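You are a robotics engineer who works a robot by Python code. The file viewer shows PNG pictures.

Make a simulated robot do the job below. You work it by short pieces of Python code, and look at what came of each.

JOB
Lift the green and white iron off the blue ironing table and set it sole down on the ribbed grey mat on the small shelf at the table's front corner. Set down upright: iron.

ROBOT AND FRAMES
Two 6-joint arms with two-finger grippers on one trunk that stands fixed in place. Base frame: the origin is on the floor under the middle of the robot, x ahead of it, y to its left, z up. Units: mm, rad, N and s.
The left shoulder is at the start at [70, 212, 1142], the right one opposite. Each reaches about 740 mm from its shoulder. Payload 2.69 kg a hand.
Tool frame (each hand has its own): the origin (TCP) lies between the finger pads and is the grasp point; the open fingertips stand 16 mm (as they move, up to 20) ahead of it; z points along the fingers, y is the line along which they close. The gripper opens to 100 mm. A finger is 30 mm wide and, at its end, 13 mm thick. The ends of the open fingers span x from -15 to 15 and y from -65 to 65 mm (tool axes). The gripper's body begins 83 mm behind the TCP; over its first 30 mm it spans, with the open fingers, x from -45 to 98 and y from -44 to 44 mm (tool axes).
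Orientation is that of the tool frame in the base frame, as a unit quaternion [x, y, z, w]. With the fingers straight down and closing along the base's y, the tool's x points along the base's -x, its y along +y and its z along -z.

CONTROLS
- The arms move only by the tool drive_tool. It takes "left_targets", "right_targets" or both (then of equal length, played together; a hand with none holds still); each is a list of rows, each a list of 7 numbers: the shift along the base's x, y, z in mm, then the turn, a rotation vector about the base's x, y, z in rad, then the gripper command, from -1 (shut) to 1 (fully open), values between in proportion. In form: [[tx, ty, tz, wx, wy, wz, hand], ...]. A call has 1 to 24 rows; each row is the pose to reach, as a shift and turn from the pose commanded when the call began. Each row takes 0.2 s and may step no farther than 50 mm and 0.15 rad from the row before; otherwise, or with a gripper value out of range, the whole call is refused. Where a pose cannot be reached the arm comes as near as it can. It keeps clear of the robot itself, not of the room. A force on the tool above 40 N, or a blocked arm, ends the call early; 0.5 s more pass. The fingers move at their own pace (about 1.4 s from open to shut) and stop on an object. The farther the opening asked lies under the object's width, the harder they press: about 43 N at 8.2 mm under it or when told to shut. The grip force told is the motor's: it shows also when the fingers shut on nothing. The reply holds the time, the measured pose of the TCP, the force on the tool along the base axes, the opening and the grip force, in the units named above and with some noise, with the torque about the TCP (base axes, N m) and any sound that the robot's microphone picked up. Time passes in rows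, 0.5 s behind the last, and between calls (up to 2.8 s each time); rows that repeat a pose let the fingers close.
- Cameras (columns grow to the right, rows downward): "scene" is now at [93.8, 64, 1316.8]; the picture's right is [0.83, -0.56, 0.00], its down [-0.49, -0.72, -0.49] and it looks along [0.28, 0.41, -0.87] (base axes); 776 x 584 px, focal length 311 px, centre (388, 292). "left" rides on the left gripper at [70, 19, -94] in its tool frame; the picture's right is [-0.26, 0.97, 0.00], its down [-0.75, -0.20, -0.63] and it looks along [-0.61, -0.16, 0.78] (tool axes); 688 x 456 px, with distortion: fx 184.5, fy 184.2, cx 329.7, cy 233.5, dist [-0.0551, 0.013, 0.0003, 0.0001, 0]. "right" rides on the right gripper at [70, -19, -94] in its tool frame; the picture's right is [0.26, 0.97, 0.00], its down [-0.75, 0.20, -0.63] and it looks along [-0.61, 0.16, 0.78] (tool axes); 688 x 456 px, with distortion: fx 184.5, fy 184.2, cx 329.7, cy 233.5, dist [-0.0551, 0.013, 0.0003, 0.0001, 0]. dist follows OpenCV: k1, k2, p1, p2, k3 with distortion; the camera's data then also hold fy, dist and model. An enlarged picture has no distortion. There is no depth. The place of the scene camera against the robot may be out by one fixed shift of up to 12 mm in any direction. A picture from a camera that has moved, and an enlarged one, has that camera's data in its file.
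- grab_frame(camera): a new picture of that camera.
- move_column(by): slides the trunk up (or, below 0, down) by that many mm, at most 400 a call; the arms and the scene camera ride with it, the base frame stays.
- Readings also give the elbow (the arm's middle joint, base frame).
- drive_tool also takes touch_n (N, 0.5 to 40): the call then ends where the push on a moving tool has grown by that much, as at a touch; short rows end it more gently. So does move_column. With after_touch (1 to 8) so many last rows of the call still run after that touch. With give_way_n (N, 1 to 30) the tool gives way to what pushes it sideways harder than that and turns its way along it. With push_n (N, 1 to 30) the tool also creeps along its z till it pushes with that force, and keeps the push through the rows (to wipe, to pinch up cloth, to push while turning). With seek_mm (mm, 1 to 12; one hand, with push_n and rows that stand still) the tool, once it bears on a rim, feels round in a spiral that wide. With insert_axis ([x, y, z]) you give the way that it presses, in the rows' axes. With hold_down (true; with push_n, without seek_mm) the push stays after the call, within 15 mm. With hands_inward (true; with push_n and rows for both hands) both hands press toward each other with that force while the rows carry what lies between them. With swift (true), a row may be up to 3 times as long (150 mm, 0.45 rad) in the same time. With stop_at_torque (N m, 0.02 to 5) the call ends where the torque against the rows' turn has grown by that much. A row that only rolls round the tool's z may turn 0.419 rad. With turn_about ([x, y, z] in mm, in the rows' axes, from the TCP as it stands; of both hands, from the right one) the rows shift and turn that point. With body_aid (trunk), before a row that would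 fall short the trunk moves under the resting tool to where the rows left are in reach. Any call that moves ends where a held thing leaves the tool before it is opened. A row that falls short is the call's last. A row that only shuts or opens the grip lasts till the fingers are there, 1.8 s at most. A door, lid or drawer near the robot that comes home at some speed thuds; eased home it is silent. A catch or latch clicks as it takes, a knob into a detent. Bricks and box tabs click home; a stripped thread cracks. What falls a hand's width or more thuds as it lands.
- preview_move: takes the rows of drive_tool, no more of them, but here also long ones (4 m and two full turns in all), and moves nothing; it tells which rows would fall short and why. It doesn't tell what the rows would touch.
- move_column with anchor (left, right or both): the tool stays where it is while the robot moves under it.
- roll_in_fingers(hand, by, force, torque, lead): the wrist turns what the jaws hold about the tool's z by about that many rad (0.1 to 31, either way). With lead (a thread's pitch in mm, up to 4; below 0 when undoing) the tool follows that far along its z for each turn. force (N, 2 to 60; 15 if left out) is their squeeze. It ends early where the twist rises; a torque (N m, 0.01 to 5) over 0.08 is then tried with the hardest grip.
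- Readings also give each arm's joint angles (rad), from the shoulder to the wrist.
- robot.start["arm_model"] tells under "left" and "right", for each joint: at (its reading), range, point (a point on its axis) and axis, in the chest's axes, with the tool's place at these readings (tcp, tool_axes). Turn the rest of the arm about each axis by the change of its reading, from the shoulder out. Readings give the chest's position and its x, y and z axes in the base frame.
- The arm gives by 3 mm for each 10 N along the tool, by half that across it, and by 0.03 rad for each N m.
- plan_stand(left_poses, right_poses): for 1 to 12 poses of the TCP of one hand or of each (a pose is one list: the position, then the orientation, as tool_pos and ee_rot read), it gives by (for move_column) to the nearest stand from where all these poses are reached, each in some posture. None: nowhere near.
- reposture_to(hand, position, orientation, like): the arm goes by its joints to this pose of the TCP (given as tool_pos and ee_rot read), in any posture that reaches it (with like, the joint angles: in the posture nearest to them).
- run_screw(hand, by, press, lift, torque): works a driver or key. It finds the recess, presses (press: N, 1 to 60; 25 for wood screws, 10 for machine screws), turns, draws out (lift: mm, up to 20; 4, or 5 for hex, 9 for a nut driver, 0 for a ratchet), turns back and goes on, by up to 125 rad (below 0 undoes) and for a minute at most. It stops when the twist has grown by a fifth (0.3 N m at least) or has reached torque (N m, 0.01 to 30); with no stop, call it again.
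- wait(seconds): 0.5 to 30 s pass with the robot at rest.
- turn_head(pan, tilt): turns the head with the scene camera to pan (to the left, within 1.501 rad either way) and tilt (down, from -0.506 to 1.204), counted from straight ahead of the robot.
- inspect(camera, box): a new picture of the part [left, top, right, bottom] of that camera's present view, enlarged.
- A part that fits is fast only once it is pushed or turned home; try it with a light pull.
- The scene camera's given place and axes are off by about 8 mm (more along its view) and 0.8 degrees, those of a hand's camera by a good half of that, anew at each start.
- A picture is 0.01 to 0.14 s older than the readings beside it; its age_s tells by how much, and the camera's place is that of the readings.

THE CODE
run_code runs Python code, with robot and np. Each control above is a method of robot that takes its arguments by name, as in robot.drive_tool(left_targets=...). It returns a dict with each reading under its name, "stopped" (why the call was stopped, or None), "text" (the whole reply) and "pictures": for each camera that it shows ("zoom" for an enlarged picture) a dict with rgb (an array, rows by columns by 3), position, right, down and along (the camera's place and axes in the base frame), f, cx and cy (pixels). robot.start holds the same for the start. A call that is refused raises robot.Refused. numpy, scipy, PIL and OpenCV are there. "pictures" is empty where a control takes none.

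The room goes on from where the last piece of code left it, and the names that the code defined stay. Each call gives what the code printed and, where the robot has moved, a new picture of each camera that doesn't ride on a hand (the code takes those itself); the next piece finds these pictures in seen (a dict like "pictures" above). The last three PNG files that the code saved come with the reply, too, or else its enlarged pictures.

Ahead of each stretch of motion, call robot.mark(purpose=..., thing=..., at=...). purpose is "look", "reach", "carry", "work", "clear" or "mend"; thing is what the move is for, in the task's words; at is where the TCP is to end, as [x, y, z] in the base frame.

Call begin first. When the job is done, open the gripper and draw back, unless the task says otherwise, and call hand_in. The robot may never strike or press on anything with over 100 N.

Request:
begin()

```text
The code runs in /workdir/runs/start0.
clock: 0.0
left_tool_pos: [333.7, 391.2, 856.7]
left_ee_rot: [0.0, 1.0, 0.0, 0.0]
left_wrist_force: [0.5, -0.6, -0.1]
left_ft_torque: [-0.02, -0.02, 0.01]
left_opening: 100.1
left_gripper_force: 0.1
left_joint angles: [0.023, 1.0, 0.0, 2.257, 1.124, -1.937, 0.614]
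left_elbow: [103.6, 454.2, 986.2]
right_tool_pos: [467.4, -212.2, 764.8]
right_ee_rot: [0.0, 1.0, 0.0, 0.0]
right_wrist_force: [-0.4, -0.1, 0.0]
right_ft_torque: [0.02, 0.01, -0.01]
right_opening: 99.9
right_gripper_force: 0.1
right_joint angles: [0.499, -0.023, 0.0, 1.508, 0.016, -1.983, 0.159]
right_elbow: [233.1, -191.7, 896.6]
trunk travel left (down, up): [-700.0, 240.0]
chest position: [-0.7, 0.0, 1141.2]
chest axes: [[1.0, 0.0, -0.0001], [0.0, 1.0, -0.0001], [0.0001, 0.0001, 1.0]]
head pan, tilt: [0.97, 1.054]
at 0 s; pictures: scene
```

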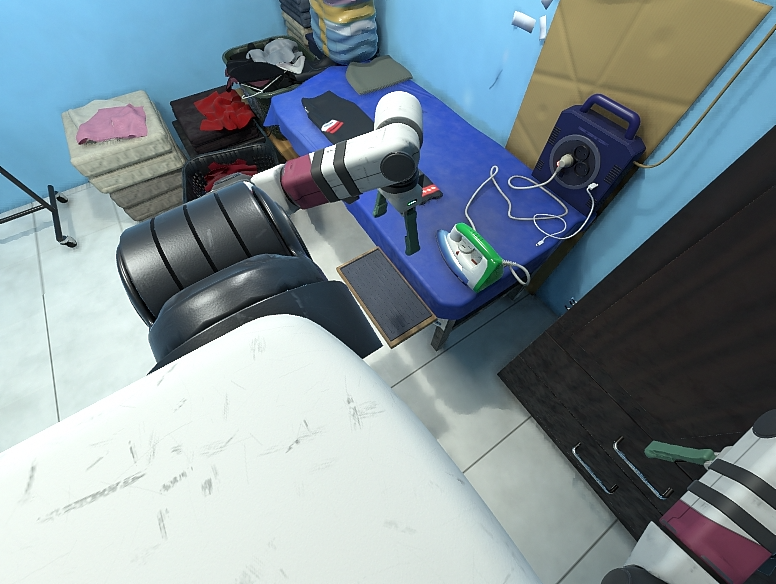

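```python
from PIL import Image
import json
print({k:v for k,v in robot.start.items() if k not in('pictures','text')})
s0=robot.start['pictures']['scene']
print({k:v for k,v in s0.items() if k!='rgb'})
z=robot.inspect(camera='scene',box=[410,190,550,320]); z1=z['pictures']['zoom']
print({k:v for k,v in z1.items() if k!='rgb'}, z1['rgb'].shape)
Image.fromarray(z1['rgb']).save('z1.png')
z=robot.inspect(camera='scene',box=[320,230,480,370]); z2=z['pictures']['zoom']
Image.fromarray(z2['rgb']).save('z2.png')
l=robot.grab_frame(camera='left'); l0=l['pictures']['left']
print({k:v for k,v in l0.items() if k!='rgb'})
Image.fromarray(l0['rgb']).resize((1376,912),Image.LANCZOS).save('l0.png')
```

```text
{'stopped': None, 'clock': 0.0, 'left_tool_pos': [333.7, 391.2, 856.7], 'left_ee_rot': [0.0, 1.0, 0.0, 0.0], 'left_wrist_force': [0.5, -0.6, -0.1], 'left_ft_torque': [-0.02, -0.02, 0.01], 'left_opening': 100.1, 'left_gripper_force': 0.1, 'left_joint angles': [0.023, 1.0, 0.0, 2.257, 1.124, -1.937, 0.614], 'left_elbow': [103.6, 454.2, 986.2], 'right_tool_pos': [467.4, -212.2, 764.8], 'right_ee_rot': [0.0, 1.0, 0.0, 0.0], 'right_wrist_force': [-0.4, -0.1, 0.0], 'right_ft_torque': [0.02, 0.01, -0.01], 'right_opening': 99.9, 'right_gripper_force': 0.1, 'right_joint angles': [0.499, -0.023, 0.0, 1.508, 0.016, -1.983, 0.159], 'right_elbow': [233.1, -191.7, 896.6], 'trunk travel left (down, up)': [-700.0, 240.0], 'chest position': [-0.7, 0.0, 1141.2], 'chest axes': [[1.0, 0.0, -0.0001], [0.0, 1.0, -0.0001], [0.0001, 0.0001, 1.0]], 'head pan, tilt': [0.97, 1.054], 'arm_model': {'left': {'at': [0.02269, 1.0006, 0.0, 2.25654, 1.12329, -1.93732, 0.61436], 'range': [[-1.15192, 2.96706], [-0.40143, 2.56563], [0.0, 0.0], [0.03491, 2.51327], [-2.86234, 2.86234], [-2.00713, 2.00713], [-3.00197,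 3.00197]], 'point': [[69.9, 147.9, 0.1], [70.3, 212.1, 0.1], [71.8, 284.8, -46.5], [102.8, 454.1, -154.5], [178.1, 431.4, -138.6], [332.9, 391.7, -81.2], [332.9, 391.7, -136.2]], 'axis': [[0.0, -0.9553, -0.2956], [0.9997, -0.0067, 0.0218], [0.0, 0.0, 0.0], [0.0147, -0.5398, -0.8417], [-0.7628, 0.5382, -0.3585], [-0.5765, -0.8171, -0.0002], [-0.0002, -0.0001, 1.0]], 'slides': [False, False, False, False, False, False, False], 'tcp': [333.0, 391.7, -286.2], 'tool_axes': [[-1.0, 0.0001, -0.0002], [0.0001, 1.0, 0.0001], [0.0002, 0.0001, -1.0]]}, 'right': {'at': [0.49864, -0.02304, 0.0, 1.50866, 0.01518, -1.98322, 0.15865], 'range': [[-1.15192, 2.96706], [-0.40143, 2.56563], [0.0, 0.0], [0.03491, 2.51327], [-2.86234, 2.86234], [-2.00713, 2.00713], [-3.00197, 3.00197]], 'point': [[69.9, -148.1, 0.1], [78.9, -211.7, 2.3], [118.1, -206.8, -74.5], [233.6, -191.4, -241.0], [312.7, -179.1, -236.0], [466.4, -212.2, -171.9], [466.4, -212.2, -226.9]], 'axis': [[0.0, -0.9554, 0.2954], [-0.8782, -0.1413, -0.457], [0.0, 0.0, 0.0], [0.1518, -0.9883, 0.0138], [0.9047, 0.1445, 0.4009], [0.1578, -0.9875, -0.0001], [0.0001, 0.0001, -1.0]], 'slides': [False, False, False, False, False, False, False], 'tcp': [466.5, -212.2, -376.9], 'tool_axes': [[-1.0, 0.0002, -0.0001], [0.0002, 1.0, 0.0001], [0.0001, 0.0001, -1.0]]}}}
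{'position': array([  93.8,   64. , 1316.8]), 'right': array([ 0.8255, -0.5645,  0.    ]), 'down': array([-0.4908, -0.7176, -0.4941]), 'along': array([ 0.2789,  0.4079, -0.8694]), 'f': 311.2, 'cx': 388.0, 'cy': 292.0, 'age_s': 0.038}
{'position': array([  93.8,   64. , 1316.8]), 'right': array([ 0.8255, -0.5645,  0.    ]), 'down': array([-0.4908, -0.7176, -0.4941]), 'along': array([ 0.2789,  0.4079, -0.8694]), 'f': 1398.0, 'cx': -25.3, 'cy': 458.2, 'age_s': 0.038} (584, 776, 3)
{'position': array([263. , 412.2, 950.3]), 'right': array([0.2582, 0.9661, 0.0018]), 'down': array([ 0.7509, -0.2018,  0.6288]), 'along': array([ 0.6079, -0.1609, -0.7776]), 'f': 184.5, 'cx': 329.7, 'cy': 233.5, 'fy': 184.2, 'dist': array([-0.0551,  0.013 ,  0.0003,  0.0001,  0.    ]), 'model': 'radial', 'age_s': 0.027}
at 0 s; pictures: z1.png, z2.png, l0.png
```

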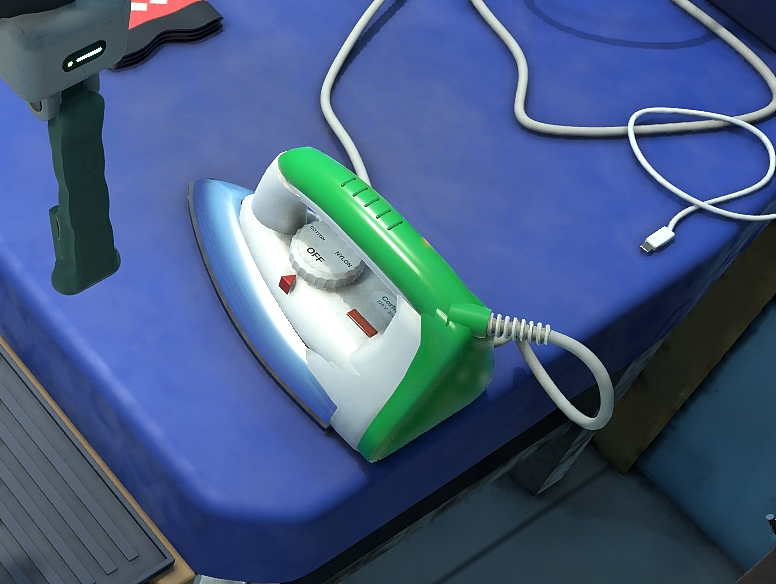

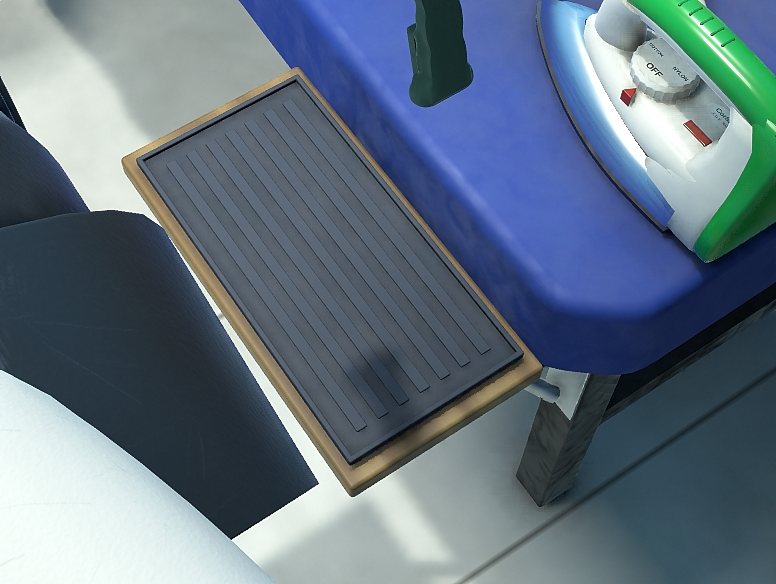

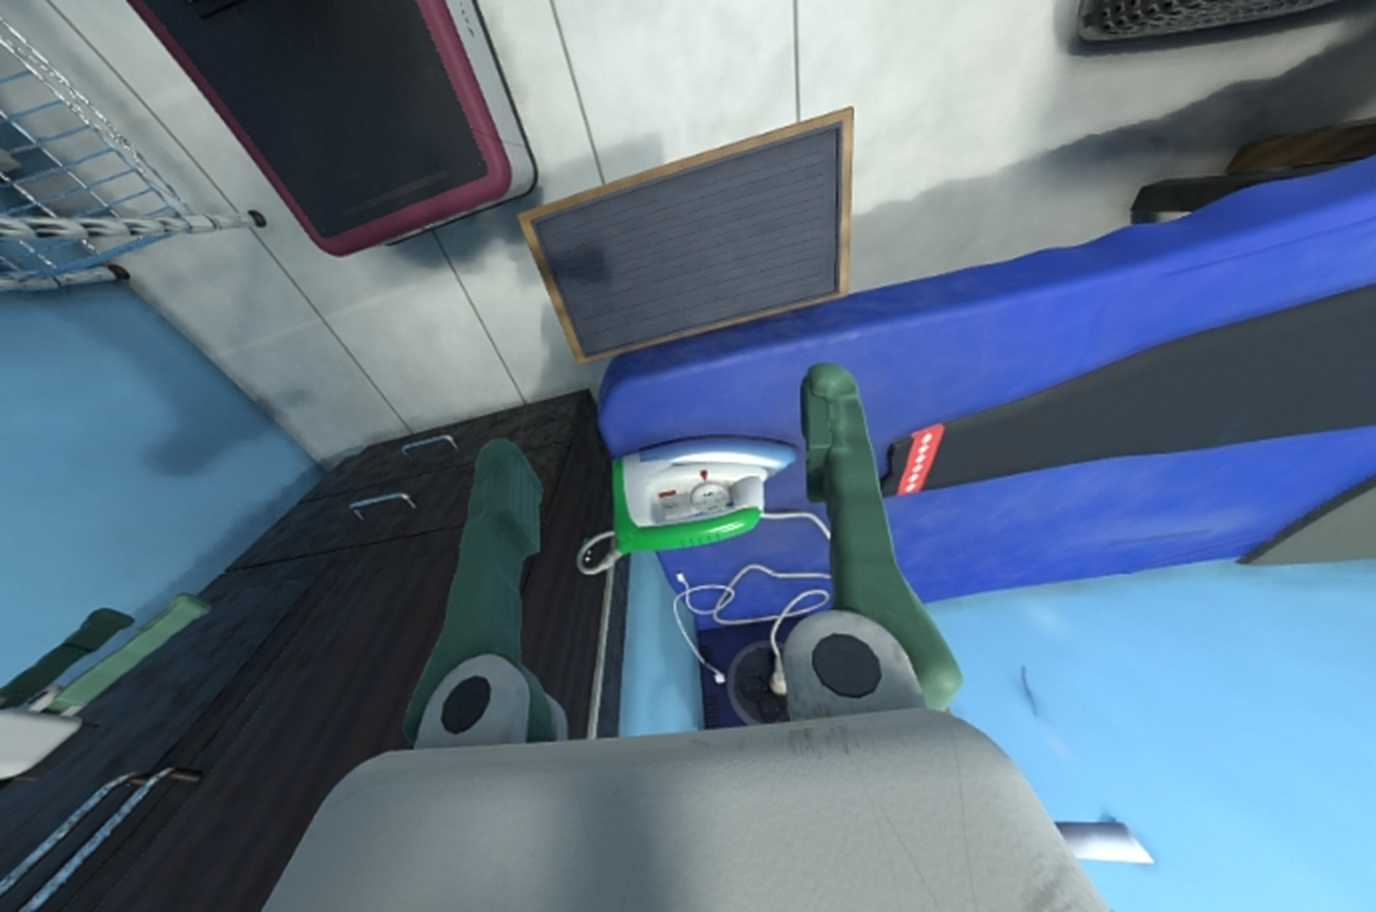

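```python
z=robot.inspect(camera='left',box=[280,195,420,300]); lz1=z['pictures']['zoom']
print({k:v for k,v in lz1.items() if k!='rgb'}, lz1['rgb'].shape)
Image.fromarray(lz1['rgb']).save('lz1.png')
z=robot.inspect(camera='left',box=[240,40,450,195]); lz2=z['pictures']['zoom']
print({k:v for k,v in lz2.items() if k!='rgb'}, lz2['rgb'].shape)
Image.fromarray(lz2['rgb']).save('lz2.png')
r=robot.grab_frame(camera='right'); r0=r['pictures']['right']
Image.fromarray(r0['rgb']).resize((1376,912),Image.LANCZOS).save('r0.png')
```

```text
{'position': array([263. , 412.2, 950.3]), 'right': array([0.2582, 0.9661, 0.0018]), 'down': array([ 0.7509, -0.2018,  0.6288]), 'along': array([ 0.6079, -0.1609, -0.7776]), 'f': 779.6, 'cx': 255.6, 'cy': 165.4, 'age_s': 0.027} (452, 688, 3)
{'position': array([263. , 412.2, 950.3]), 'right': array([0.2582, 0.9661, 0.0018]), 'down': array([ 0.7509, -0.2018,  0.6288]), 'along': array([ 0.6079, -0.1609, -0.7776]), 'f': 499.8, 'cx': 299.7, 'cy': 556.9, 'age_s': 0.027} (452, 688, 3)
at 0 s; pictures: lz1.png, lz2.png, r0.png
```

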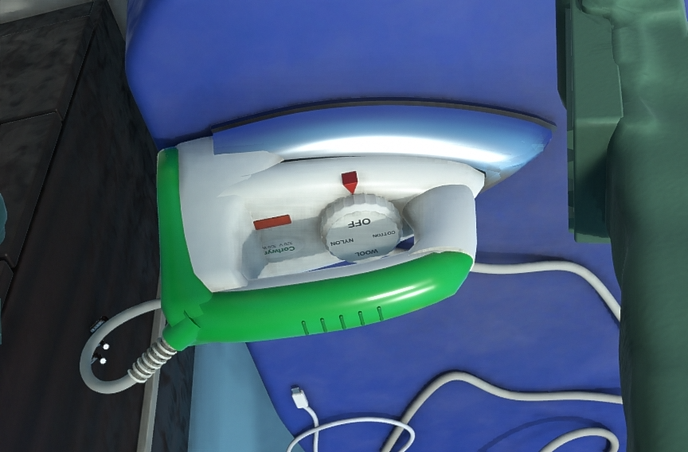

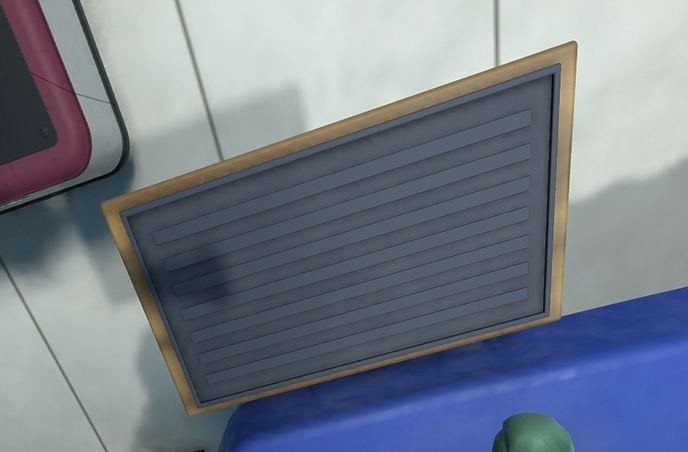

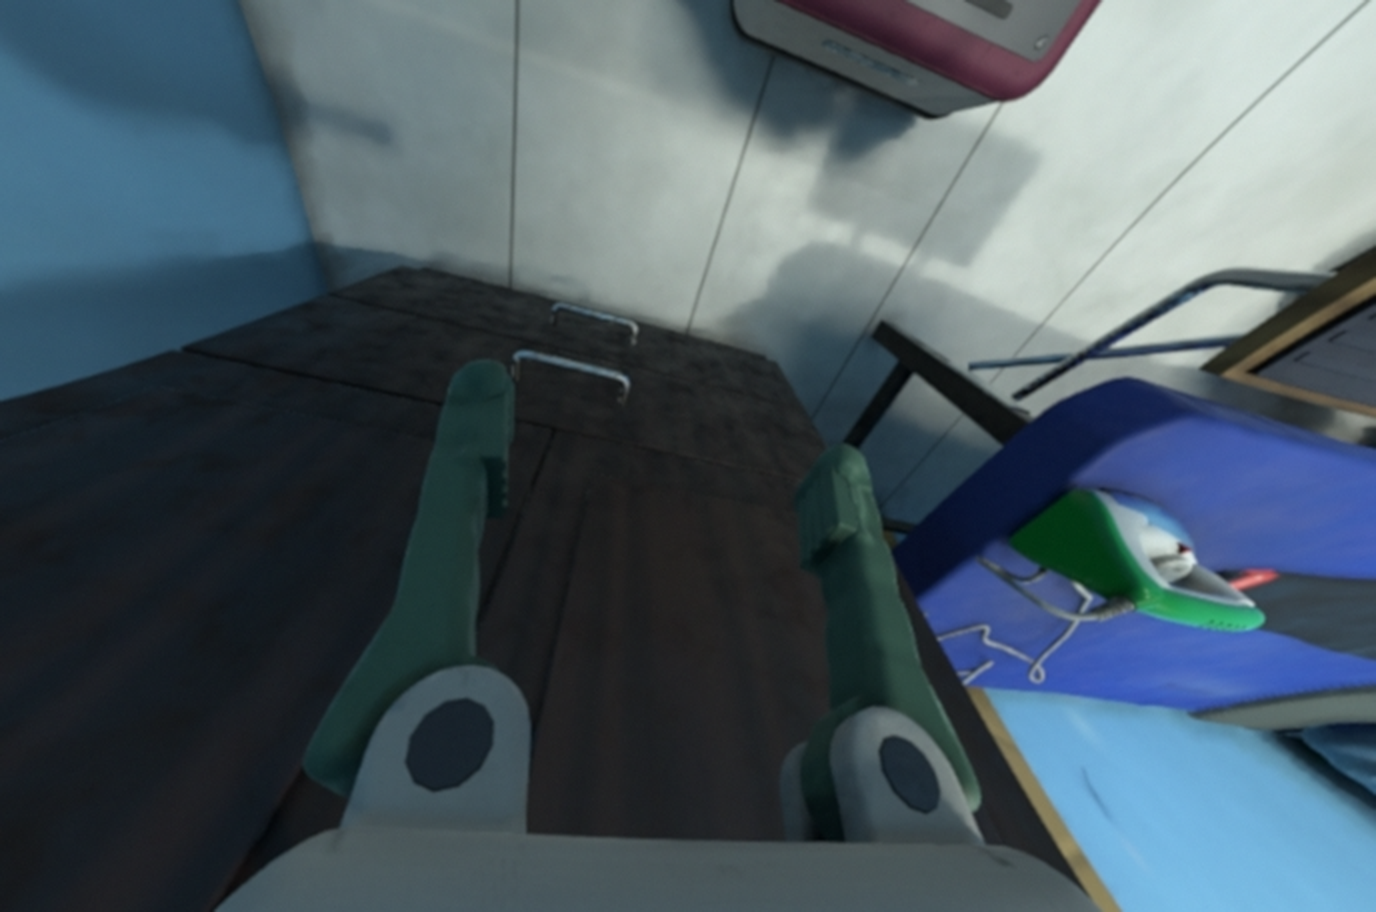

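```python
import cv2
np.set_printoptions(precision=1,suppress=True)
def ray(p,u,v):
    if 'dist' in p:
        K=np.array([[p['f'],0,p['cx']],[0,p['fy'],p['cy']],[0,0,1.]])
        x,y=cv2.undistortPointsIter(np.array([[[u,v]]],float),K,np.array(p['dist'],float),None,None,(3,100,1e-9))[0,0]
    else:
        x=(u-p['cx'])/p['f']; y=(v-p['cy'])/p['f']
    d=x*np.array(p['right'])+y*np.array(p['down'])+np.array(p['along'])
    return np.array(p['position'],float),d/np.linalg.norm(d)
def tri(*obs):
    A=np.zeros((3,3));b=np.zeros(3);rs=[]
    for p,u,v in obs:
        o,d=ray(p,u,v);M=np.eye(3)-np.outer(d,d);A+=M;b+=M@o;rs.append((o,M))
    X=np.linalg.solve(A,b)
    return X,np.array([np.linalg.norm(M@(X-o)) for o,M in rs])
def onz(p,u,v,z):
    o,d=ray(p,u,v);return o+d*(z-o[2])/d[2]
def proj(p,X):
    d=np.array(X,float)-p['position'];c=np.array([d@p['right'],d@p['down'],d@p['along']])
    if 'dist' in p:
        K=np.array([[p['f'],0,p['cx']],[0,p['fy'],p['cy']],[0,0,1.]])
        return cv2.projectPoints(c[None],np.zeros(3),np.zeros(3),K,np.array(p['dist'],float))[0][0,0]
    return np.array([p['cx']+p['f']*c[0]/c[2],p['cy']+p['f']*c[1]/c[2]])
pts={
'mat far-left(x-,y+)':((z2,137,158),(lz2,560,64)),
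'mat (x+,y+)':((z2,297,73),(lz2,549,316)),
'mat (x+,y-)':((z2,523,354),(lz2,198,407)),
'mat (x-,y-)':((z2,351,462),(lz2,120,211)),
'shelf (x-,y+)':((z2,121,159),(lz2,577,41)),
'shelf (x-,y-)':((z2,352,490),(lz2,101,204)),
'rib0 end y+':((z2,171,162),(lz2,531,118)),
'rib0 end y-':((z2,362,429),(lz2,155,238)),
'rib6 end y+':((z2,288,101),(lz2,527,293)),
'rib6 end y-':((z2,486,351),(lz2,208,379)),
'tip':((z1,192,182),(lz1,555,125)),
'sole rear near':((z1,328,429),(lz1,211,129)),
'red arrow':((z1,288,283),(lz1,349,181)),
'red lamp':((z1,362,322),(lz1,272,222)),
'OFF':((z1,315,255),(lz1,359,223)),
'heel near':((z1,372,461),(lz1,162,150)),
'usb':((z1,645,247),(lz1,296,390)),
'cord start':((z1,490,323),(lz1,168,342)),
'cord end':((z1,549,335),(lz1,134,376)),
'groove1':((z1,342,184),(lz1,379,307)),
'groove5':((z1,388,230),(lz1,303,322)),
}
for k,o in pts.items(): print(k,*tri(*o))
z=robot.inspect(camera='right',box=[470,220,660,350]); rz1=z['pictures']['zoom']
print({k:v for k,v in rz1.items() if k!='rgb'})
Image.fromarray(rz1['rgb']).save('rz1.png')
z=robot.inspect(camera='scene',box=[430,90,660,300]); z3=z['pictures']['zoom']
Image.fromarray(z3['rgb']).save('z3.png')
```

```text
mat far-left(x-,y+) [263.7 559.6 569.4] [0.3 0.3]
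mat (x+,y+) [397.5 561.6 564.5] [0.6 0.6]
mat (x+,y-) [395.  293.  561.8] [0.6 0.6]
mat (x-,y-) [261.4 294.6 563.1] [0.2 0.2]
shelf (x-,y+) [256.6 572.4 558.5] [0.2 0.2]
shelf (x-,y-) [254.2 282.  553.9] [0.8 0.8]
rib0 end y+ [282.9 546.8 564. ] [0.2 0.2]
rib0 end y- [280.4 309.3 560.5] [0.5 0.5]
rib6 end y+ [380.  547.8 559.1] [1. 1.]
rib6 end y- [376.9 308.6 560.2] [0.3 0.3]
tip [592.5 521.1 552.2] [0.7 0.7]
sole rear near [533.9 311.7 557.9] [0.3 0.3]
red arrow [555.3 390.1 608. ] [0.3 0.3]
red lamp [571.3 340.3 611.6] [0.5 0.5]
OFF [574.3 390.6 623. ] [0.9 0.9]
heel near [539.3 277.8 561. ] [0.4 0.4]
usb [812.3 300.2 557. ] [2.1 2.1]
cord start [588.1 275.  673.8] [0.6 0.6]
cord end [605.1 249.1 679.4] [0.8 0.8]
groove1 [581.7 393.9 680.7] [0.4 0.4]
groove5 [580.5 353.1 681.9] [1.2 1.2]
{'position': array([ 394.5, -229.2,  858.7]), 'right': array([-0.3,  1. , -0. ]), 'down': array([0.7, 0.2, 0.6]), 'along': array([ 0.6,  0.2, -0.8]), 'f': 604.1, 'cx': -453.0, 'cy': 47.3, 'age_s': 0.035}
at 0 s; pictures: rz1.png, z3.png
```

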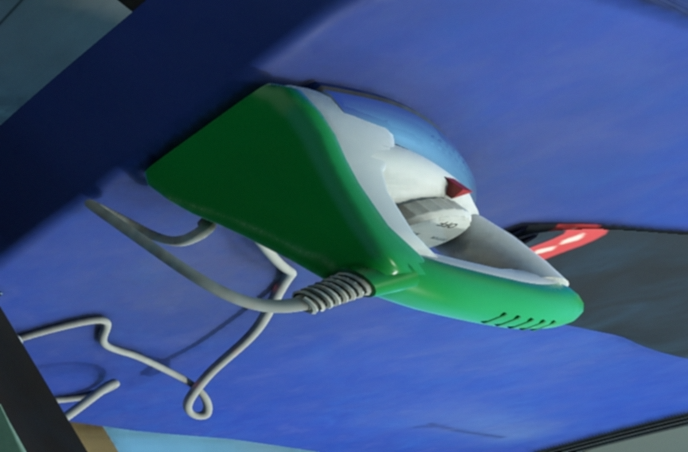

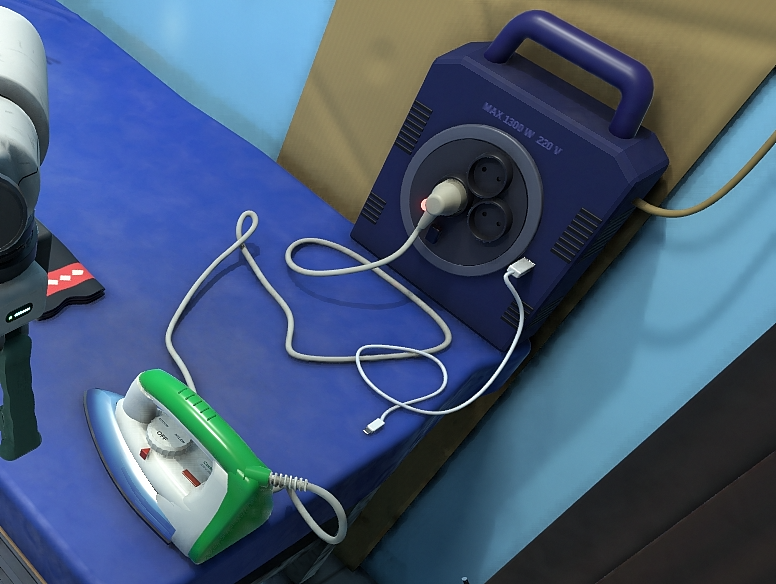

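```python
np.set_printoptions(precision=2,suppress=True)
print('heel near',*tri((z1,372,461),(lz1,162,150),(rz1,270,84)))
print('arrow',*tri((z1,288,283),(lz1,349,181),(rz1,456,187)))
print('cord start',*tri((z1,490,323),(lz1,168,342),(rz1,368,284)))
print('OFF',*tri((z1,315,255),(lz1,359,223),(rz1,446,225)))
print('heel far',*tri((z1,492,381),(rz1,146,175)), onz(rz1,146,175,561), onz(rz1,270,84,561))
print('wardrobe corner',onz(s0,498,374,0), onz(r0,778/2,361/2,0), onz(r0,405/2,267/2,0))
print('handle wardrobe', *tri((s0,615,444),(r0,625/2,378/2)), *tri((s0,574,450),(r0,636/2,324/2)))
cord=[(190,385),(168,340),(190,290),(240,243),(255,218),(244,250),(290,315),(292,352),(340,360),(445,345),(400,290),(305,240),(290,262),(330,272),(400,255)]
for c in cord: print(c,onz(z3,*c,560))
from scipy.spatial.transform import Rotation as R
q0=R.from_quat([0,1,0,0])
for a in (np.pi/2,-np.pi/2):
    q=list((R.from_rotvec([0,0,a])*q0).as_quat())
    print(a,robot.plan_stand(left_poses=[[586,380,660]+q,[586,380,760]+q,[329,410,760]+q,[329,410,665]+q])['text'])
z=robot.inspect(camera='scene',box=[430,212,530,297]); z4=z['pictures']['zoom']
Image.fromarray(z4['rgb']).resize((1552,1168),Image.LANCZOS).save('z4.png')
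Image.fromarray(lz1['rgb']).resize((1376,904),Image.LANCZOS).save('lz1.png')
```

```text
heel near [529.05 278.76 575.45] [5.32 3.95 3.07]
arrow [542.71 387.49 623.76] [5.17 3.7  2.54]
cord start [576.78 276.2  684.96] [5.53 3.99 3.22]
OFF [561.89 388.12 637.59] [5.   3.68 2.31]
heel far [618.37 270.57 585.54] [5.19 5.19] [631.27 309.73 561.  ] [533.77 308.11 561.  ]
wardrobe corner [675.23  89.4    0.  ] [669.62 145.28   0.  ] [ 676.57 -716.21    0.  ]
handle wardrobe [ 602.5  -217.9   433.53] [1.15 1.15] [ 592.1  -215.75  250.01] [0.17 0.17]
(190, 385) [691.37 456.82 560.  ]
(168, 340) [716.66 523.05 560.  ]
(190, 290) [793.84 570.12 560.  ]
(240, 243) [903.02 596.88 560.  ]
(255, 218) [952.21 620.49 560.  ]
(244, 250) [898.18 584.59 560.  ]
(290, 315) [864.49 470.9  560.  ]
(292, 352) [823.51 427.14 560.  ]
(340, 360) [860.48 386.87 560.  ]
(445, 345) [979.59 333.68 560.  ]
(400, 290) [1006.1   424.97  560.  ]
(305, 240) [975.36 554.16 560.  ]
(290, 262) [930.47 536.17 560.  ]
(330, 272) [958.61 495.38 560.  ]
(400, 255) [1054.  467.  560.]
1.5707963267948966 by: None
-1.5707963267948966 by: None
at 0 s; pictures: scene, z4.png, lz1.png
```

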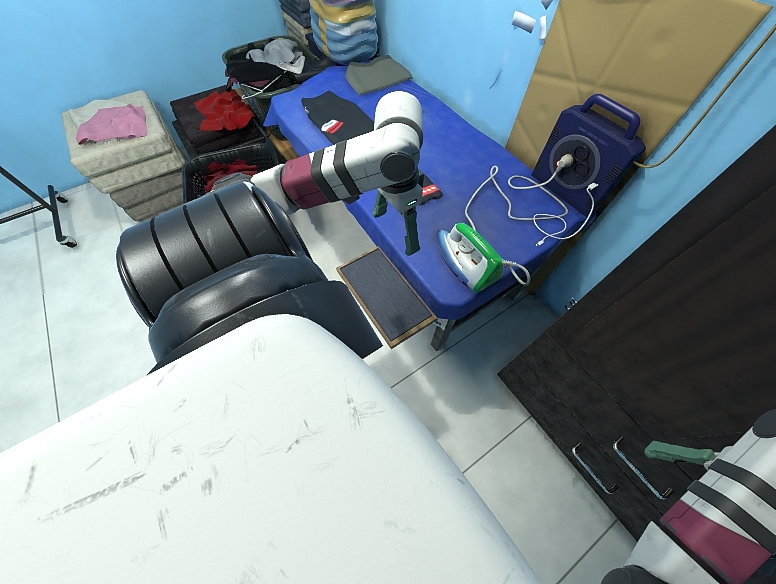

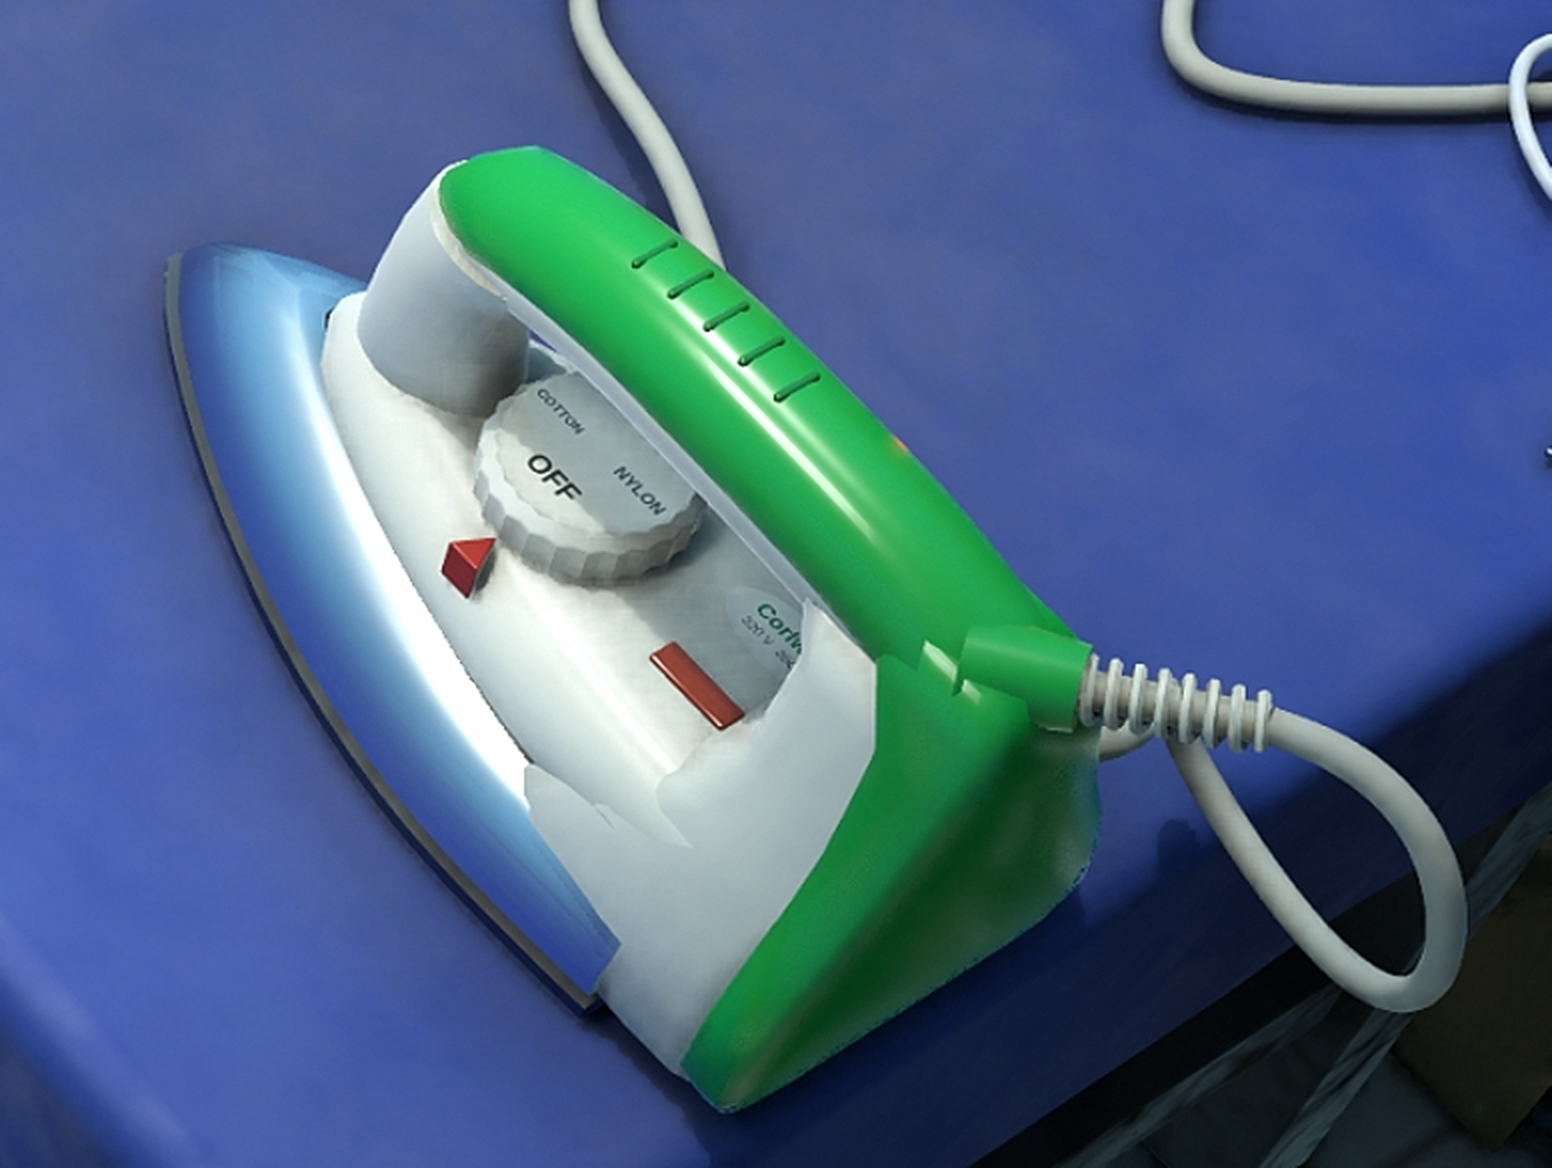

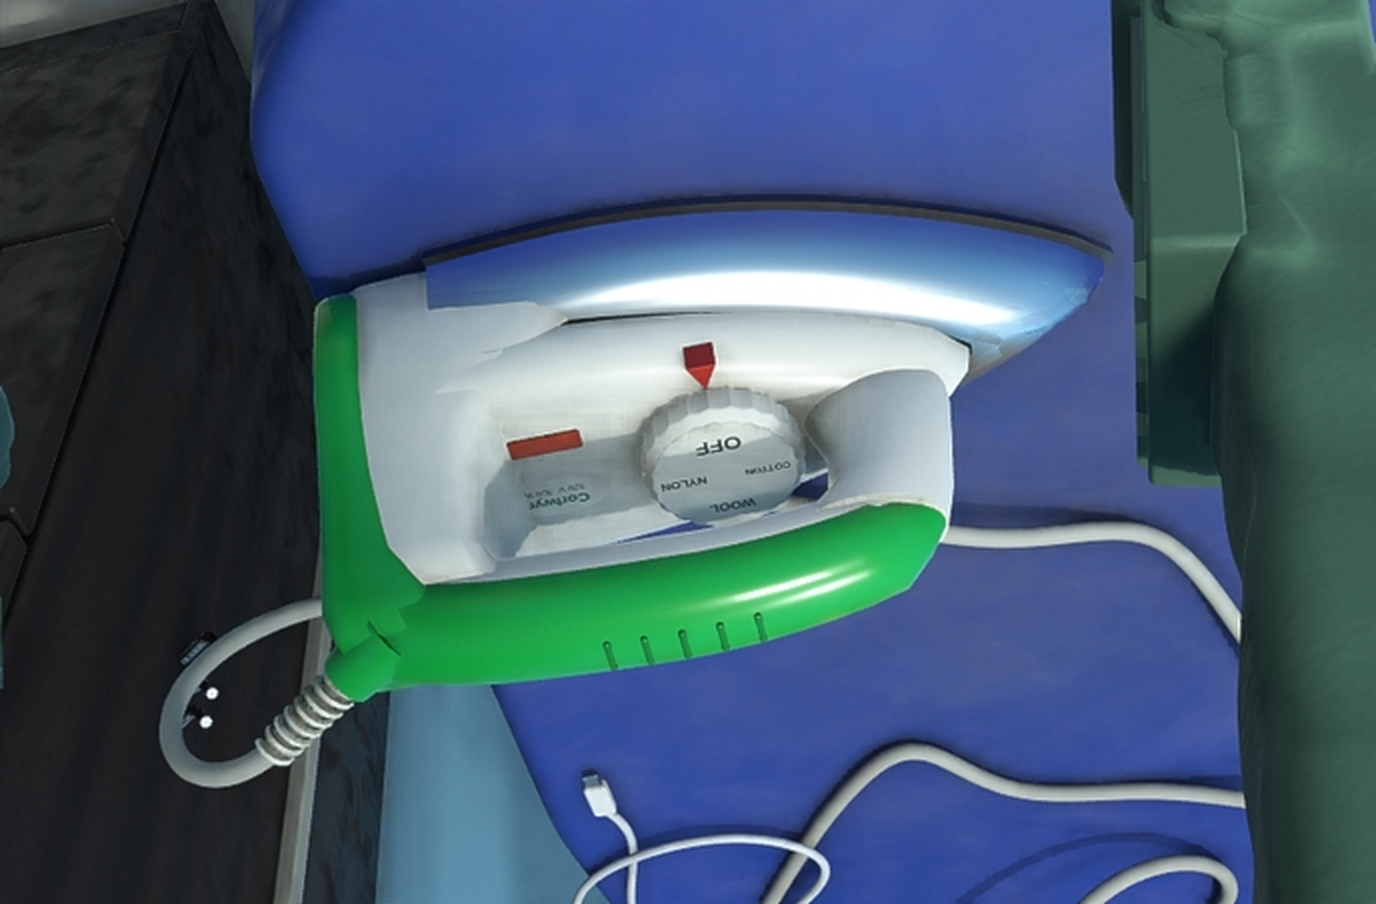

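```python
from scipy.optimize import least_squares
AM=robot.start['arm_model']['left']
def fk(q,cz=1141.2,full=False):
    Rm=np.eye(3);t=np.zeros(3);P=[]
    for i in range(7):
        ax=np.array(AM['axis'][i]);p=np.array(AM['point'][i])
        P.append(Rm@p+t+[-0.7,0,cz])
        if np.linalg.norm(ax)<.5: continue
        Ri=R.from_rotvec(ax/np.linalg.norm(ax)*(q[i]-AM['at'][i])).as_matrix()
        t=t+Rm@(p-Ri@p);Rm=Rm@Ri
    pos=Rm@np.array(AM['tcp'])+t+[-0.7,0,cz]
    Ro=Rm@np.array(AM['tool_axes']).T
    return (pos,Ro,np.array(P)) if full else (pos,Ro)
idx=[0,1,3,4,5,6];lo=np.array(AM['range'])[idx,0];hi=np.array(AM['range'])[idx,1]
def ik(pos,rot,cz,q0_=None):
    q0_=np.array(AM['at'] if q0_ is None else q0_)
    def f(x):
        q=np.zeros(7);q[idx]=x;p,Ro=fk(q,cz)
        return np.r_[p-pos,300*(R.from_matrix(Ro)*rot.inv()).as_rotvec()]
    s=least_squares(f,np.clip(q0_[idx],lo+1e-3,hi-1e-3),bounds=(lo,hi))
    q=np.zeros(7);q[idx]=s.x
    return q,np.linalg.norm(s.fun)
rot=R.from_rotvec([0,0,np.pi/2])*q0
for cz in (1141,1100,1060,1020,980,940):
    print(cz)
    for p in ([580,380,665],[580,380,760],[450,400,740],[325,410,740],[325,410,675],[325,410,800]):
        q,e=ik(np.array(p),rot,cz);print('  ',p,q,round(e,1))
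q=list(rot.as_quat())
for p in ([580,380,665],[580,380,760],[325,410,740],[325,410,675]):
    print(p,robot.plan_stand(left_poses=[p+q])['text'])
```

```text
1141
   [580, 380, 665] [ 0.9   0.33  0.    0.28  0.33 -1.12  1.42] 53.4
   [580, 380, 760] [ 1.04  0.4   0.    0.29  0.35 -1.33  1.41] 19.5
   [450, 400, 740] [ 0.4   0.49  0.    1.37  0.48 -1.78  1.6 ] 0.0
   [325, 410, 740] [-0.05  0.65  0.    1.94  0.67 -1.81  1.78] 0.0
   [325, 410, 675] [-0.04  0.5   0.    1.69  0.5  -1.64  1.62] 0.0
   [325, 410, 800] [-0.05  0.85  0.    2.12  0.91 -1.88  1.98] 0.0
1100
   [580, 380, 665] [ 0.96  0.36  0.    0.28  0.34 -1.21  1.42] 37.2
   [580, 380, 760] [ 1.11  0.42  0.    0.29  0.35 -1.43  1.41] 8.9
   [450, 400, 740] [ 0.42  0.54  0.    1.5   0.56 -1.91  1.66] 0.0
   [325, 410, 740] [-0.05  0.78  0.    2.07  0.82 -1.87  1.91] 0.0
   [325, 410, 675] [-0.05  0.59  0.    1.85  0.6  -1.75  1.71] 0.0
   [325, 410, 800] [-0.05  1.04  0.    2.21  1.11 -1.84  2.12] 0.0
1060
   [580, 380, 665] [ 1.02  0.39  0.    0.29  0.35 -1.3   1.41] 23.6
   [580, 380, 760] [ 1.17  0.45  0.    0.29  0.36 -1.52  1.4 ] 0.9
   [450, 400, 740] [ 0.44  0.61  0.    1.6   0.65 -2.01  1.73] 3.7
   [325, 410, 740] [-0.05  0.94  0.    2.17  1.01 -1.87  2.05] 0.0
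   [325, 410, 675] [-0.05  0.69  0.    1.99  0.72 -1.84  1.83] 0.0
   [325, 410, 800] [-0.04  1.27  0.    2.27  1.31 -1.73  2.23] 0.0
1020
   [580, 380, 665] [ 1.08  0.41  0.    0.29  0.35 -1.39  1.41] 12.4
   [580, 380, 760] [ 1.11  0.48  0.    0.59  0.38 -1.74  1.47] 0.0
   [450, 400, 740] [ 0.43  0.73  0.    1.69  0.82 -2.01  1.81] 24.1
   [325, 410, 740] [-0.04  1.15  0.    2.24  1.21 -1.79  2.18] 0.0
   [325, 410, 675] [-0.05  0.83  0.    2.11  0.89 -1.88  1.96] 0.0
   [325, 410, 800] [-0.04  1.53  0.    2.3   1.51 -1.57  2.28] 0.0
980
   [580, 380, 665] [ 1.15  0.44  0.    0.29  0.36 -1.48  1.4 ] 3.6
   [580, 380, 760] [ 1.14  0.51  0.    0.68  0.4  -1.87  1.49] 0.0
   [450, 400, 740] [ 0.41  0.89  0.    1.83  1.05 -2.01  1.95] 36.3
   [325, 410, 740] [-0.04  1.4   0.    2.29  1.41 -1.66  2.27] 0.0
   [325, 410, 675] [-0.05  1.02  0.    2.2   1.08 -1.85  2.11] 0.0
   [325, 410, 800] [-0.1   1.88  0.    2.29  1.74 -1.3   2.25] 0.0
940
   [580, 380, 665] [ 1.12  0.47  0.    0.52  0.37 -1.68  1.45] 0.0
   [580, 380, 760] [ 1.21  0.54  0.    0.7   0.41 -1.95  1.49] 0.0
   [450, 400, 740] [ 0.43  1.03  0.    1.92  1.24 -2.01  2.07] 42.2
   [325, 410, 740] [-0.06  1.68  0.    2.3   1.62 -1.46  2.28] 0.0
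   [325, 410, 675] [-0.04  1.24  0.    2.26  1.29 -1.75  2.22] 0.0
   [325, 410, 800] [-0.05  2.05  0.    2.24  1.93 -1.25  2.17] 5.4
[580, 380, 665] by: None
[580, 380, 760] by: None
[325, 410, 740] by: 0.0
[325, 410, 675] by: 0.0
at 0 s; pictures: scene
```

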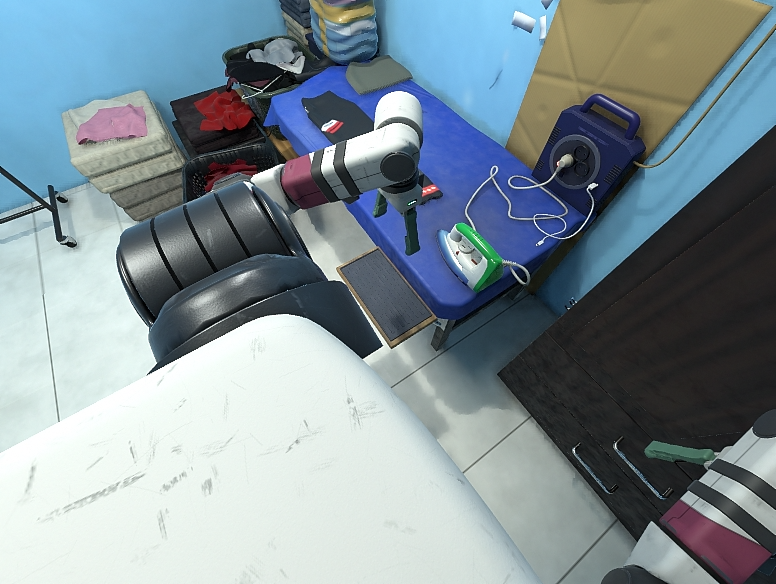

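```python
path=[[578,380,668],[578,380,720],[520,388,725],[460,395,725],[400,402,725],[325,410,720],[325,410,675]]
for tilt in (8,12,15,20):
  for lean in (0,10):
    rot=R.from_rotvec([0,-np.radians(tilt),0])*R.from_rotvec([np.radians(lean),0,0])*R.from_rotvec([0,0,np.pi/2])*q0
    for cz in (1141,1100,1060,1020,980):
        Q=[ik(np.array(p),rot,cz) for p in path]
        print(tilt,lean,cz,'err',round(max(e for q,e in Q),1),'min elbow',round(min(q[3] for q,e in Q),2),'min wrist',round(min(q[5] for q,e in Q),2), rot.apply([0,0,1]))
```

```text
8 0 1141 err 31.6 min elbow 0.28 min wrist -1.66 [ 0.14  0.   -0.99]
8 0 1100 err 14.6 min elbow 0.29 min wrist -1.77 [ 0.14  0.   -0.99]
8 0 1060 err 0.4 min elbow 0.29 min wrist -1.87 [ 0.14  0.   -0.99]
8 0 1020 err 0.0 min elbow 0.74 min wrist -1.97 [ 0.14  0.   -0.99]
8 0 980 err 7.5 min elbow 0.91 min wrist -2.01 [ 0.14  0.   -0.99]
8 10 1141 err 26.7 min elbow 0.23 min wrist -1.69 [ 0.14  0.17 -0.98]
8 10 1100 err 9.1 min elbow 0.24 min wrist -1.84 [ 0.14  0.17 -0.98]
8 10 1060 err 0.0 min elbow 0.55 min wrist -1.97 [ 0.14  0.17 -0.98]
8 10 1020 err 12.8 min elbow 0.8 min wrist -2.01 [ 0.14  0.17 -0.98]
8 10 980 err 30.2 min elbow 0.95 min wrist -2.01 [ 0.14  0.17 -0.98]
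12 0 1141 err 22.6 min elbow 0.29 min wrist -1.58 [ 0.21  0.   -0.98]
12 0 1100 err 5.1 min elbow 0.29 min wrist -1.69 [ 0.21  0.   -0.98]
12 0 1060 err 0.0 min elbow 0.7 min wrist -1.8 [ 0.21  0.   -0.98]
12 0 1020 err 0.0 min elbow 0.91 min wrist -1.9 [ 0.21  0.   -0.98]
12 0 980 err 0.0 min elbow 1.05 min wrist -1.97 [ 0.21  0.   -0.98]
12 10 1141 err 17.9 min elbow 0.23 min wrist -1.62 [ 0.2   0.17 -0.96]
12 10 1100 err 0.0 min elbow 0.31 min wrist -1.77 [ 0.2   0.17 -0.96]
12 10 1060 err 0.0 min elbow 0.76 min wrist -1.9 [ 0.2   0.17 -0.96]
12 10 1020 err 0.8 min elbow 0.95 min wrist -2.01 [ 0.2   0.17 -0.96]
12 10 980 err 17.8 min elbow 1.07 min wrist -2.01 [ 0.2   0.17 -0.96]
15 0 1141 err 16.3 min elbow 0.29 min wrist -1.52 [ 0.26  0.   -0.97]
15 0 1100 err 0.0 min elbow 0.46 min wrist -1.64 [ 0.26  0.   -0.97]
15 0 1060 err 0.0 min elbow 0.83 min wrist -1.75 [ 0.26  0.   -0.97]
15 0 1020 err 0.0 min elbow 1.01 min wrist -1.84 [ 0.26  0.   -0.97]
15 0 980 err 0.3 min elbow 1.14 min wrist -1.91 [ 0.26  0.   -0.97]
15 10 1141 err 11.6 min elbow 0.23 min wrist -1.57 [ 0.25  0.17 -0.95]
15 10 1100 err 0.0 min elbow 0.58 min wrist -1.71 [ 0.25  0.17 -0.95]
15 10 1060 err 0.0 min elbow 0.86 min wrist -1.84 [ 0.25  0.17 -0.95]
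15 10 1020 err 0.0 min elbow 1.03 min wrist -1.95 [ 0.25  0.17 -0.95]
15 10 980 err 8.6 min elbow 1.15 min wrist -2.01 [ 0.25  0.17 -0.95]
20 0 1141 err 6.5 min elbow 0.29 min wrist -1.42 [ 0.34 -0.   -0.94]
20 0 1100 err 0.0 min elbow 0.74 min wrist -1.54 [ 0.34 -0.   -0.94]
20 0 1060 err 0.0 min elbow 0.98 min wrist -1.65 [ 0.34 -0.   -0.94]
20 0 1020 err 0.0 min elbow 1.14 min wrist -1.74 [ 0.34 -0.   -0.94]
20 0 980 err 6.0 min elbow 1.26 min wrist -1.83 [ 0.34 -0.   -0.94]
20 10 1141 err 1.8 min elbow 0.23 min wrist -1.47 [ 0.34  0.17 -0.93]
20 10 1100 err 0.0 min elbow 0.77 min wrist -1.61 [ 0.34  0.17 -0.93]
20 10 1060 err 0.0 min elbow 1.0 min wrist -1.74 [ 0.34  0.17 -0.93]
20 10 1020 err 0.0 min elbow 1.15 min wrist -1.86 [ 0.34  0.17 -0.93]
20 10 980 err 0.0 min elbow 1.27 min wrist -1.97 [ 0.34  0.17 -0.93]
at 0 s; pictures: none, as the robot has not moved
```

```python
def toolrot(yaw,tilt=12): return R.from_rotvec([0,0,np.radians(yaw)])*R.from_rotvec([0,-np.radians(tilt),0])*R.from_rotvec([0,0,-np.pi/2])*q0
cur_p=np.array([333.7,391.2,856.7]);cur_r=q0
def ease(n):
    v=np.minimum(1,np.minimum(np.arange(1,n+1),np.arange(n,0,-1))/4.);return np.cumsum(v)/v.sum()
tp=np.array([558,380,862.]);rows=[]
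for s in ease(16):
    rr=R.from_rotvec([0,0,np.radians(-1.5*s)])*R.from_rotvec([0,-np.radians(12*min(1,s*2)),0])*R.from_rotvec([0,0,-np.pi/2*s])
    rows.append([*map(float,(tp-cur_p)*s),*map(float,rr.as_rotvec()),float(1-0.4*s)])
print(robot.preview_move(left_targets=rows)['text'])
q=list(toolrot(-1.5).as_quat())
print(robot.plan_stand(left_poses=[p+q for p in path])['text'])
```

```text
every row is in reach
by: None
at 0 s; pictures: scene
```

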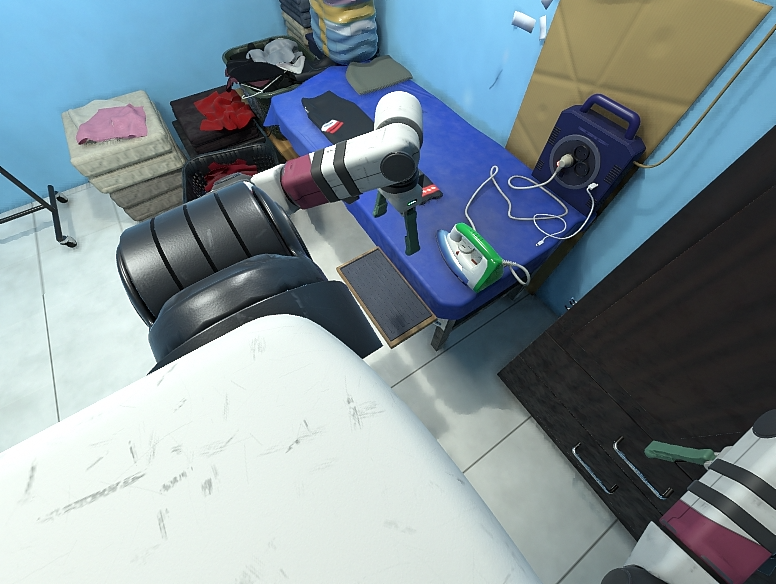

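```python
for tilt in (12,15,18):
    q=list(toolrot(-1.5,tilt).as_quat())
    print(tilt,[robot.plan_stand(left_poses=[p+q])['text'] for p in path], robot.plan_stand(left_poses=[p+q for p in path])['text'])
for dz in (90,110,130):
    w=rows[-1][3:]
    rr=rows[1::2]+[[*map(float,np.array(p)+[0,0,dz]-cur_p)]+w for p in [[588,380,660]]+path+[[305,410,770]]]
    print(dz,robot.preview_move(left_targets=rr)['text'])
```

```text
12 ['by: -300.0', 'by: -200.0', 'by: -200.0', 'by: -100.0', 'by: 0.0', 'by: 0.0', 'by: 0.0'] by: None
15 ['by: -300.0', 'by: -200.0', 'by: -200.0', 'by: -100.0', 'by: 0.0', 'by: 0.0', 'by: 0.0'] by: None
18 ['by: -300.0', 'by: -200.0', 'by: -200.0', 'by: -100.0', 'by: 0.0', 'by: 0.0', 'by: 0.0'] by: -100.0
90 every row is in reach
110 left hand would fall short: row 17 (row 17: the arm can't take that pose from this posture; short by 11.0 mm and 0.0 rad; another posture of the arm reaches the last pose; with body_aid the robot looks for a place from which the rows are in reach)
130 left hand would fall short: row 17 (row 17: the arm can't take that pose from this posture; short by 27.0 mm and 0.0 rad; the last pose is in reach with the trunk moved by 50.0 mm; with body_aid the robot looks for a place from which the rows are in reach)
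at 0 s; pictures: scene
```

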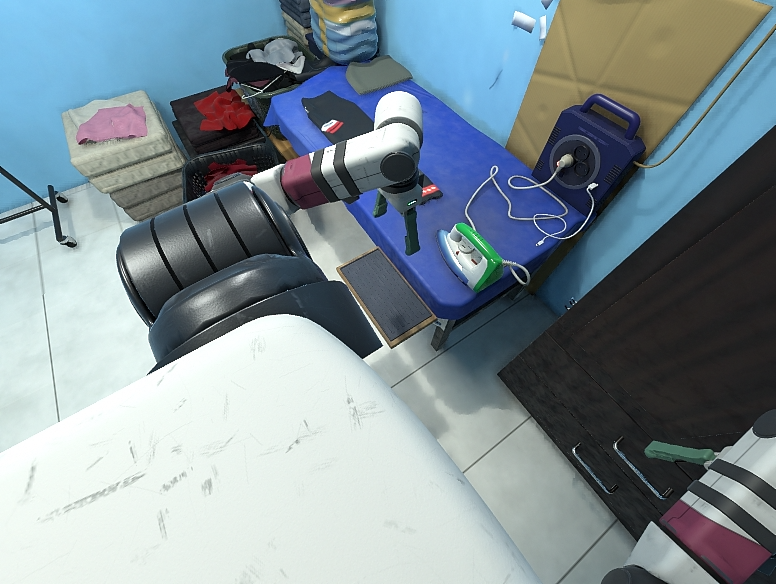

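```python
TILT=14
tp=np.array([555,382,850.]);rows=[]
for s in ease(16):
    rr=R.from_rotvec([0,0,np.radians(-1.5*s)])*R.from_rotvec([0,-np.radians(TILT*min(1,s*1.6)),0])*R.from_rotvec([0,0,-np.pi/2*s])
    rows.append([*map(float,(tp-cur_p)*s),*map(float,rr.as_rotvec()),float(1-0.4*s)])
w=rows[-1][3:]
a=robot.preview_move(left_targets=rows)['text']
b=robot.preview_move(left_targets=rows[1::2]+[[*map(float,np.array(p)+[0,0,90]-cur_p)]+w for p in [[588,380,660]]+path+[[305,410,760]]])['text']
print(a,'|',b)
if a.startswith('every') and b.startswith('every'):
    robot.mark(purpose='reach',thing='green and white iron',at=[578,382,672])
    r=robot.drive_tool(left_targets=rows);print(r['text'])
    cur_p=tp.copy();cur_r=toolrot(-1.5,TILT)
    l1=robot.grab_frame(camera='left')['pictures']['left']
    Image.fromarray(l1['rgb']).resize((1376,912),Image.LANCZOS).save('l1.png')
    U=np.array([proj(l1,p) for p in [[520,270,560],[650,270,560],[520,500,560],[650,500,560],[580,260,690],[580,450,690]]]);print(U)
    box=[int(max(0,U[:,0].min()-20)),int(max(0,U[:,1].min()-10)),int(U[:,0].max()+20),int(U[:,1].max()+10)]
    lz3=robot.inspect(camera='left',box=box)['pictures']['zoom']
    Image.fromarray(lz3['rgb']).resize((1376,904),Image.LANCZOS).save('lz3.png')
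```

```text
every row is in reach | every row is in reach
clock: 3.7
left_tool_pos: [553.7, 383.4, 849.0]
left_ee_rot: [0.712, 0.692, 0.085, 0.088]
left_wrist_force: [0.7, 0.1, 0.2]
left_ft_torque: [-0.02, -0.01, -0.03]
left_opening: 80.7
left_gripper_force: 0.0
left_joint angles: [0.663, 0.527, 0.0, 1.34, 0.513, -1.759, -1.52]
left_elbow: [276.8, 330.5, 968.6]
right_tool_pos: [467.4, -212.0, 764.7]
right_ee_rot: [0.0, 1.0, 0.0, 0.0]
right_wrist_force: [0.9, -0.1, 0.4]
right_ft_torque: [0.01, 0.03, 0.01]
right_opening: 99.9
right_gripper_force: 0.0
right_joint angles: [0.499, -0.023, 0.0, 1.508, 0.016, -1.983, 0.159]
right_elbow: [233.1, -191.7, 896.6]
left joints allow a turn about the tool's z of: [1.396, -4.538]
trunk travel left (down, up): [-700.0, 240.0]
chest position: [-0.7, 0.0, 1141.2]
chest axes: [[1.0, 0.0, -0.0001], [0.0, 1.0, -0.0001], [0.0001, 0.0001, 1.0]]
head pan, tilt: [0.97, 1.054]
[[299.76 203.49]
 [352.6  182.88]
 [245.26  82.61]
 [321.76  54.09]
 [341.62 227.63]
 [301.18 103.13]]
at 4 s; pictures: scene, l1.png, lz3.png
```

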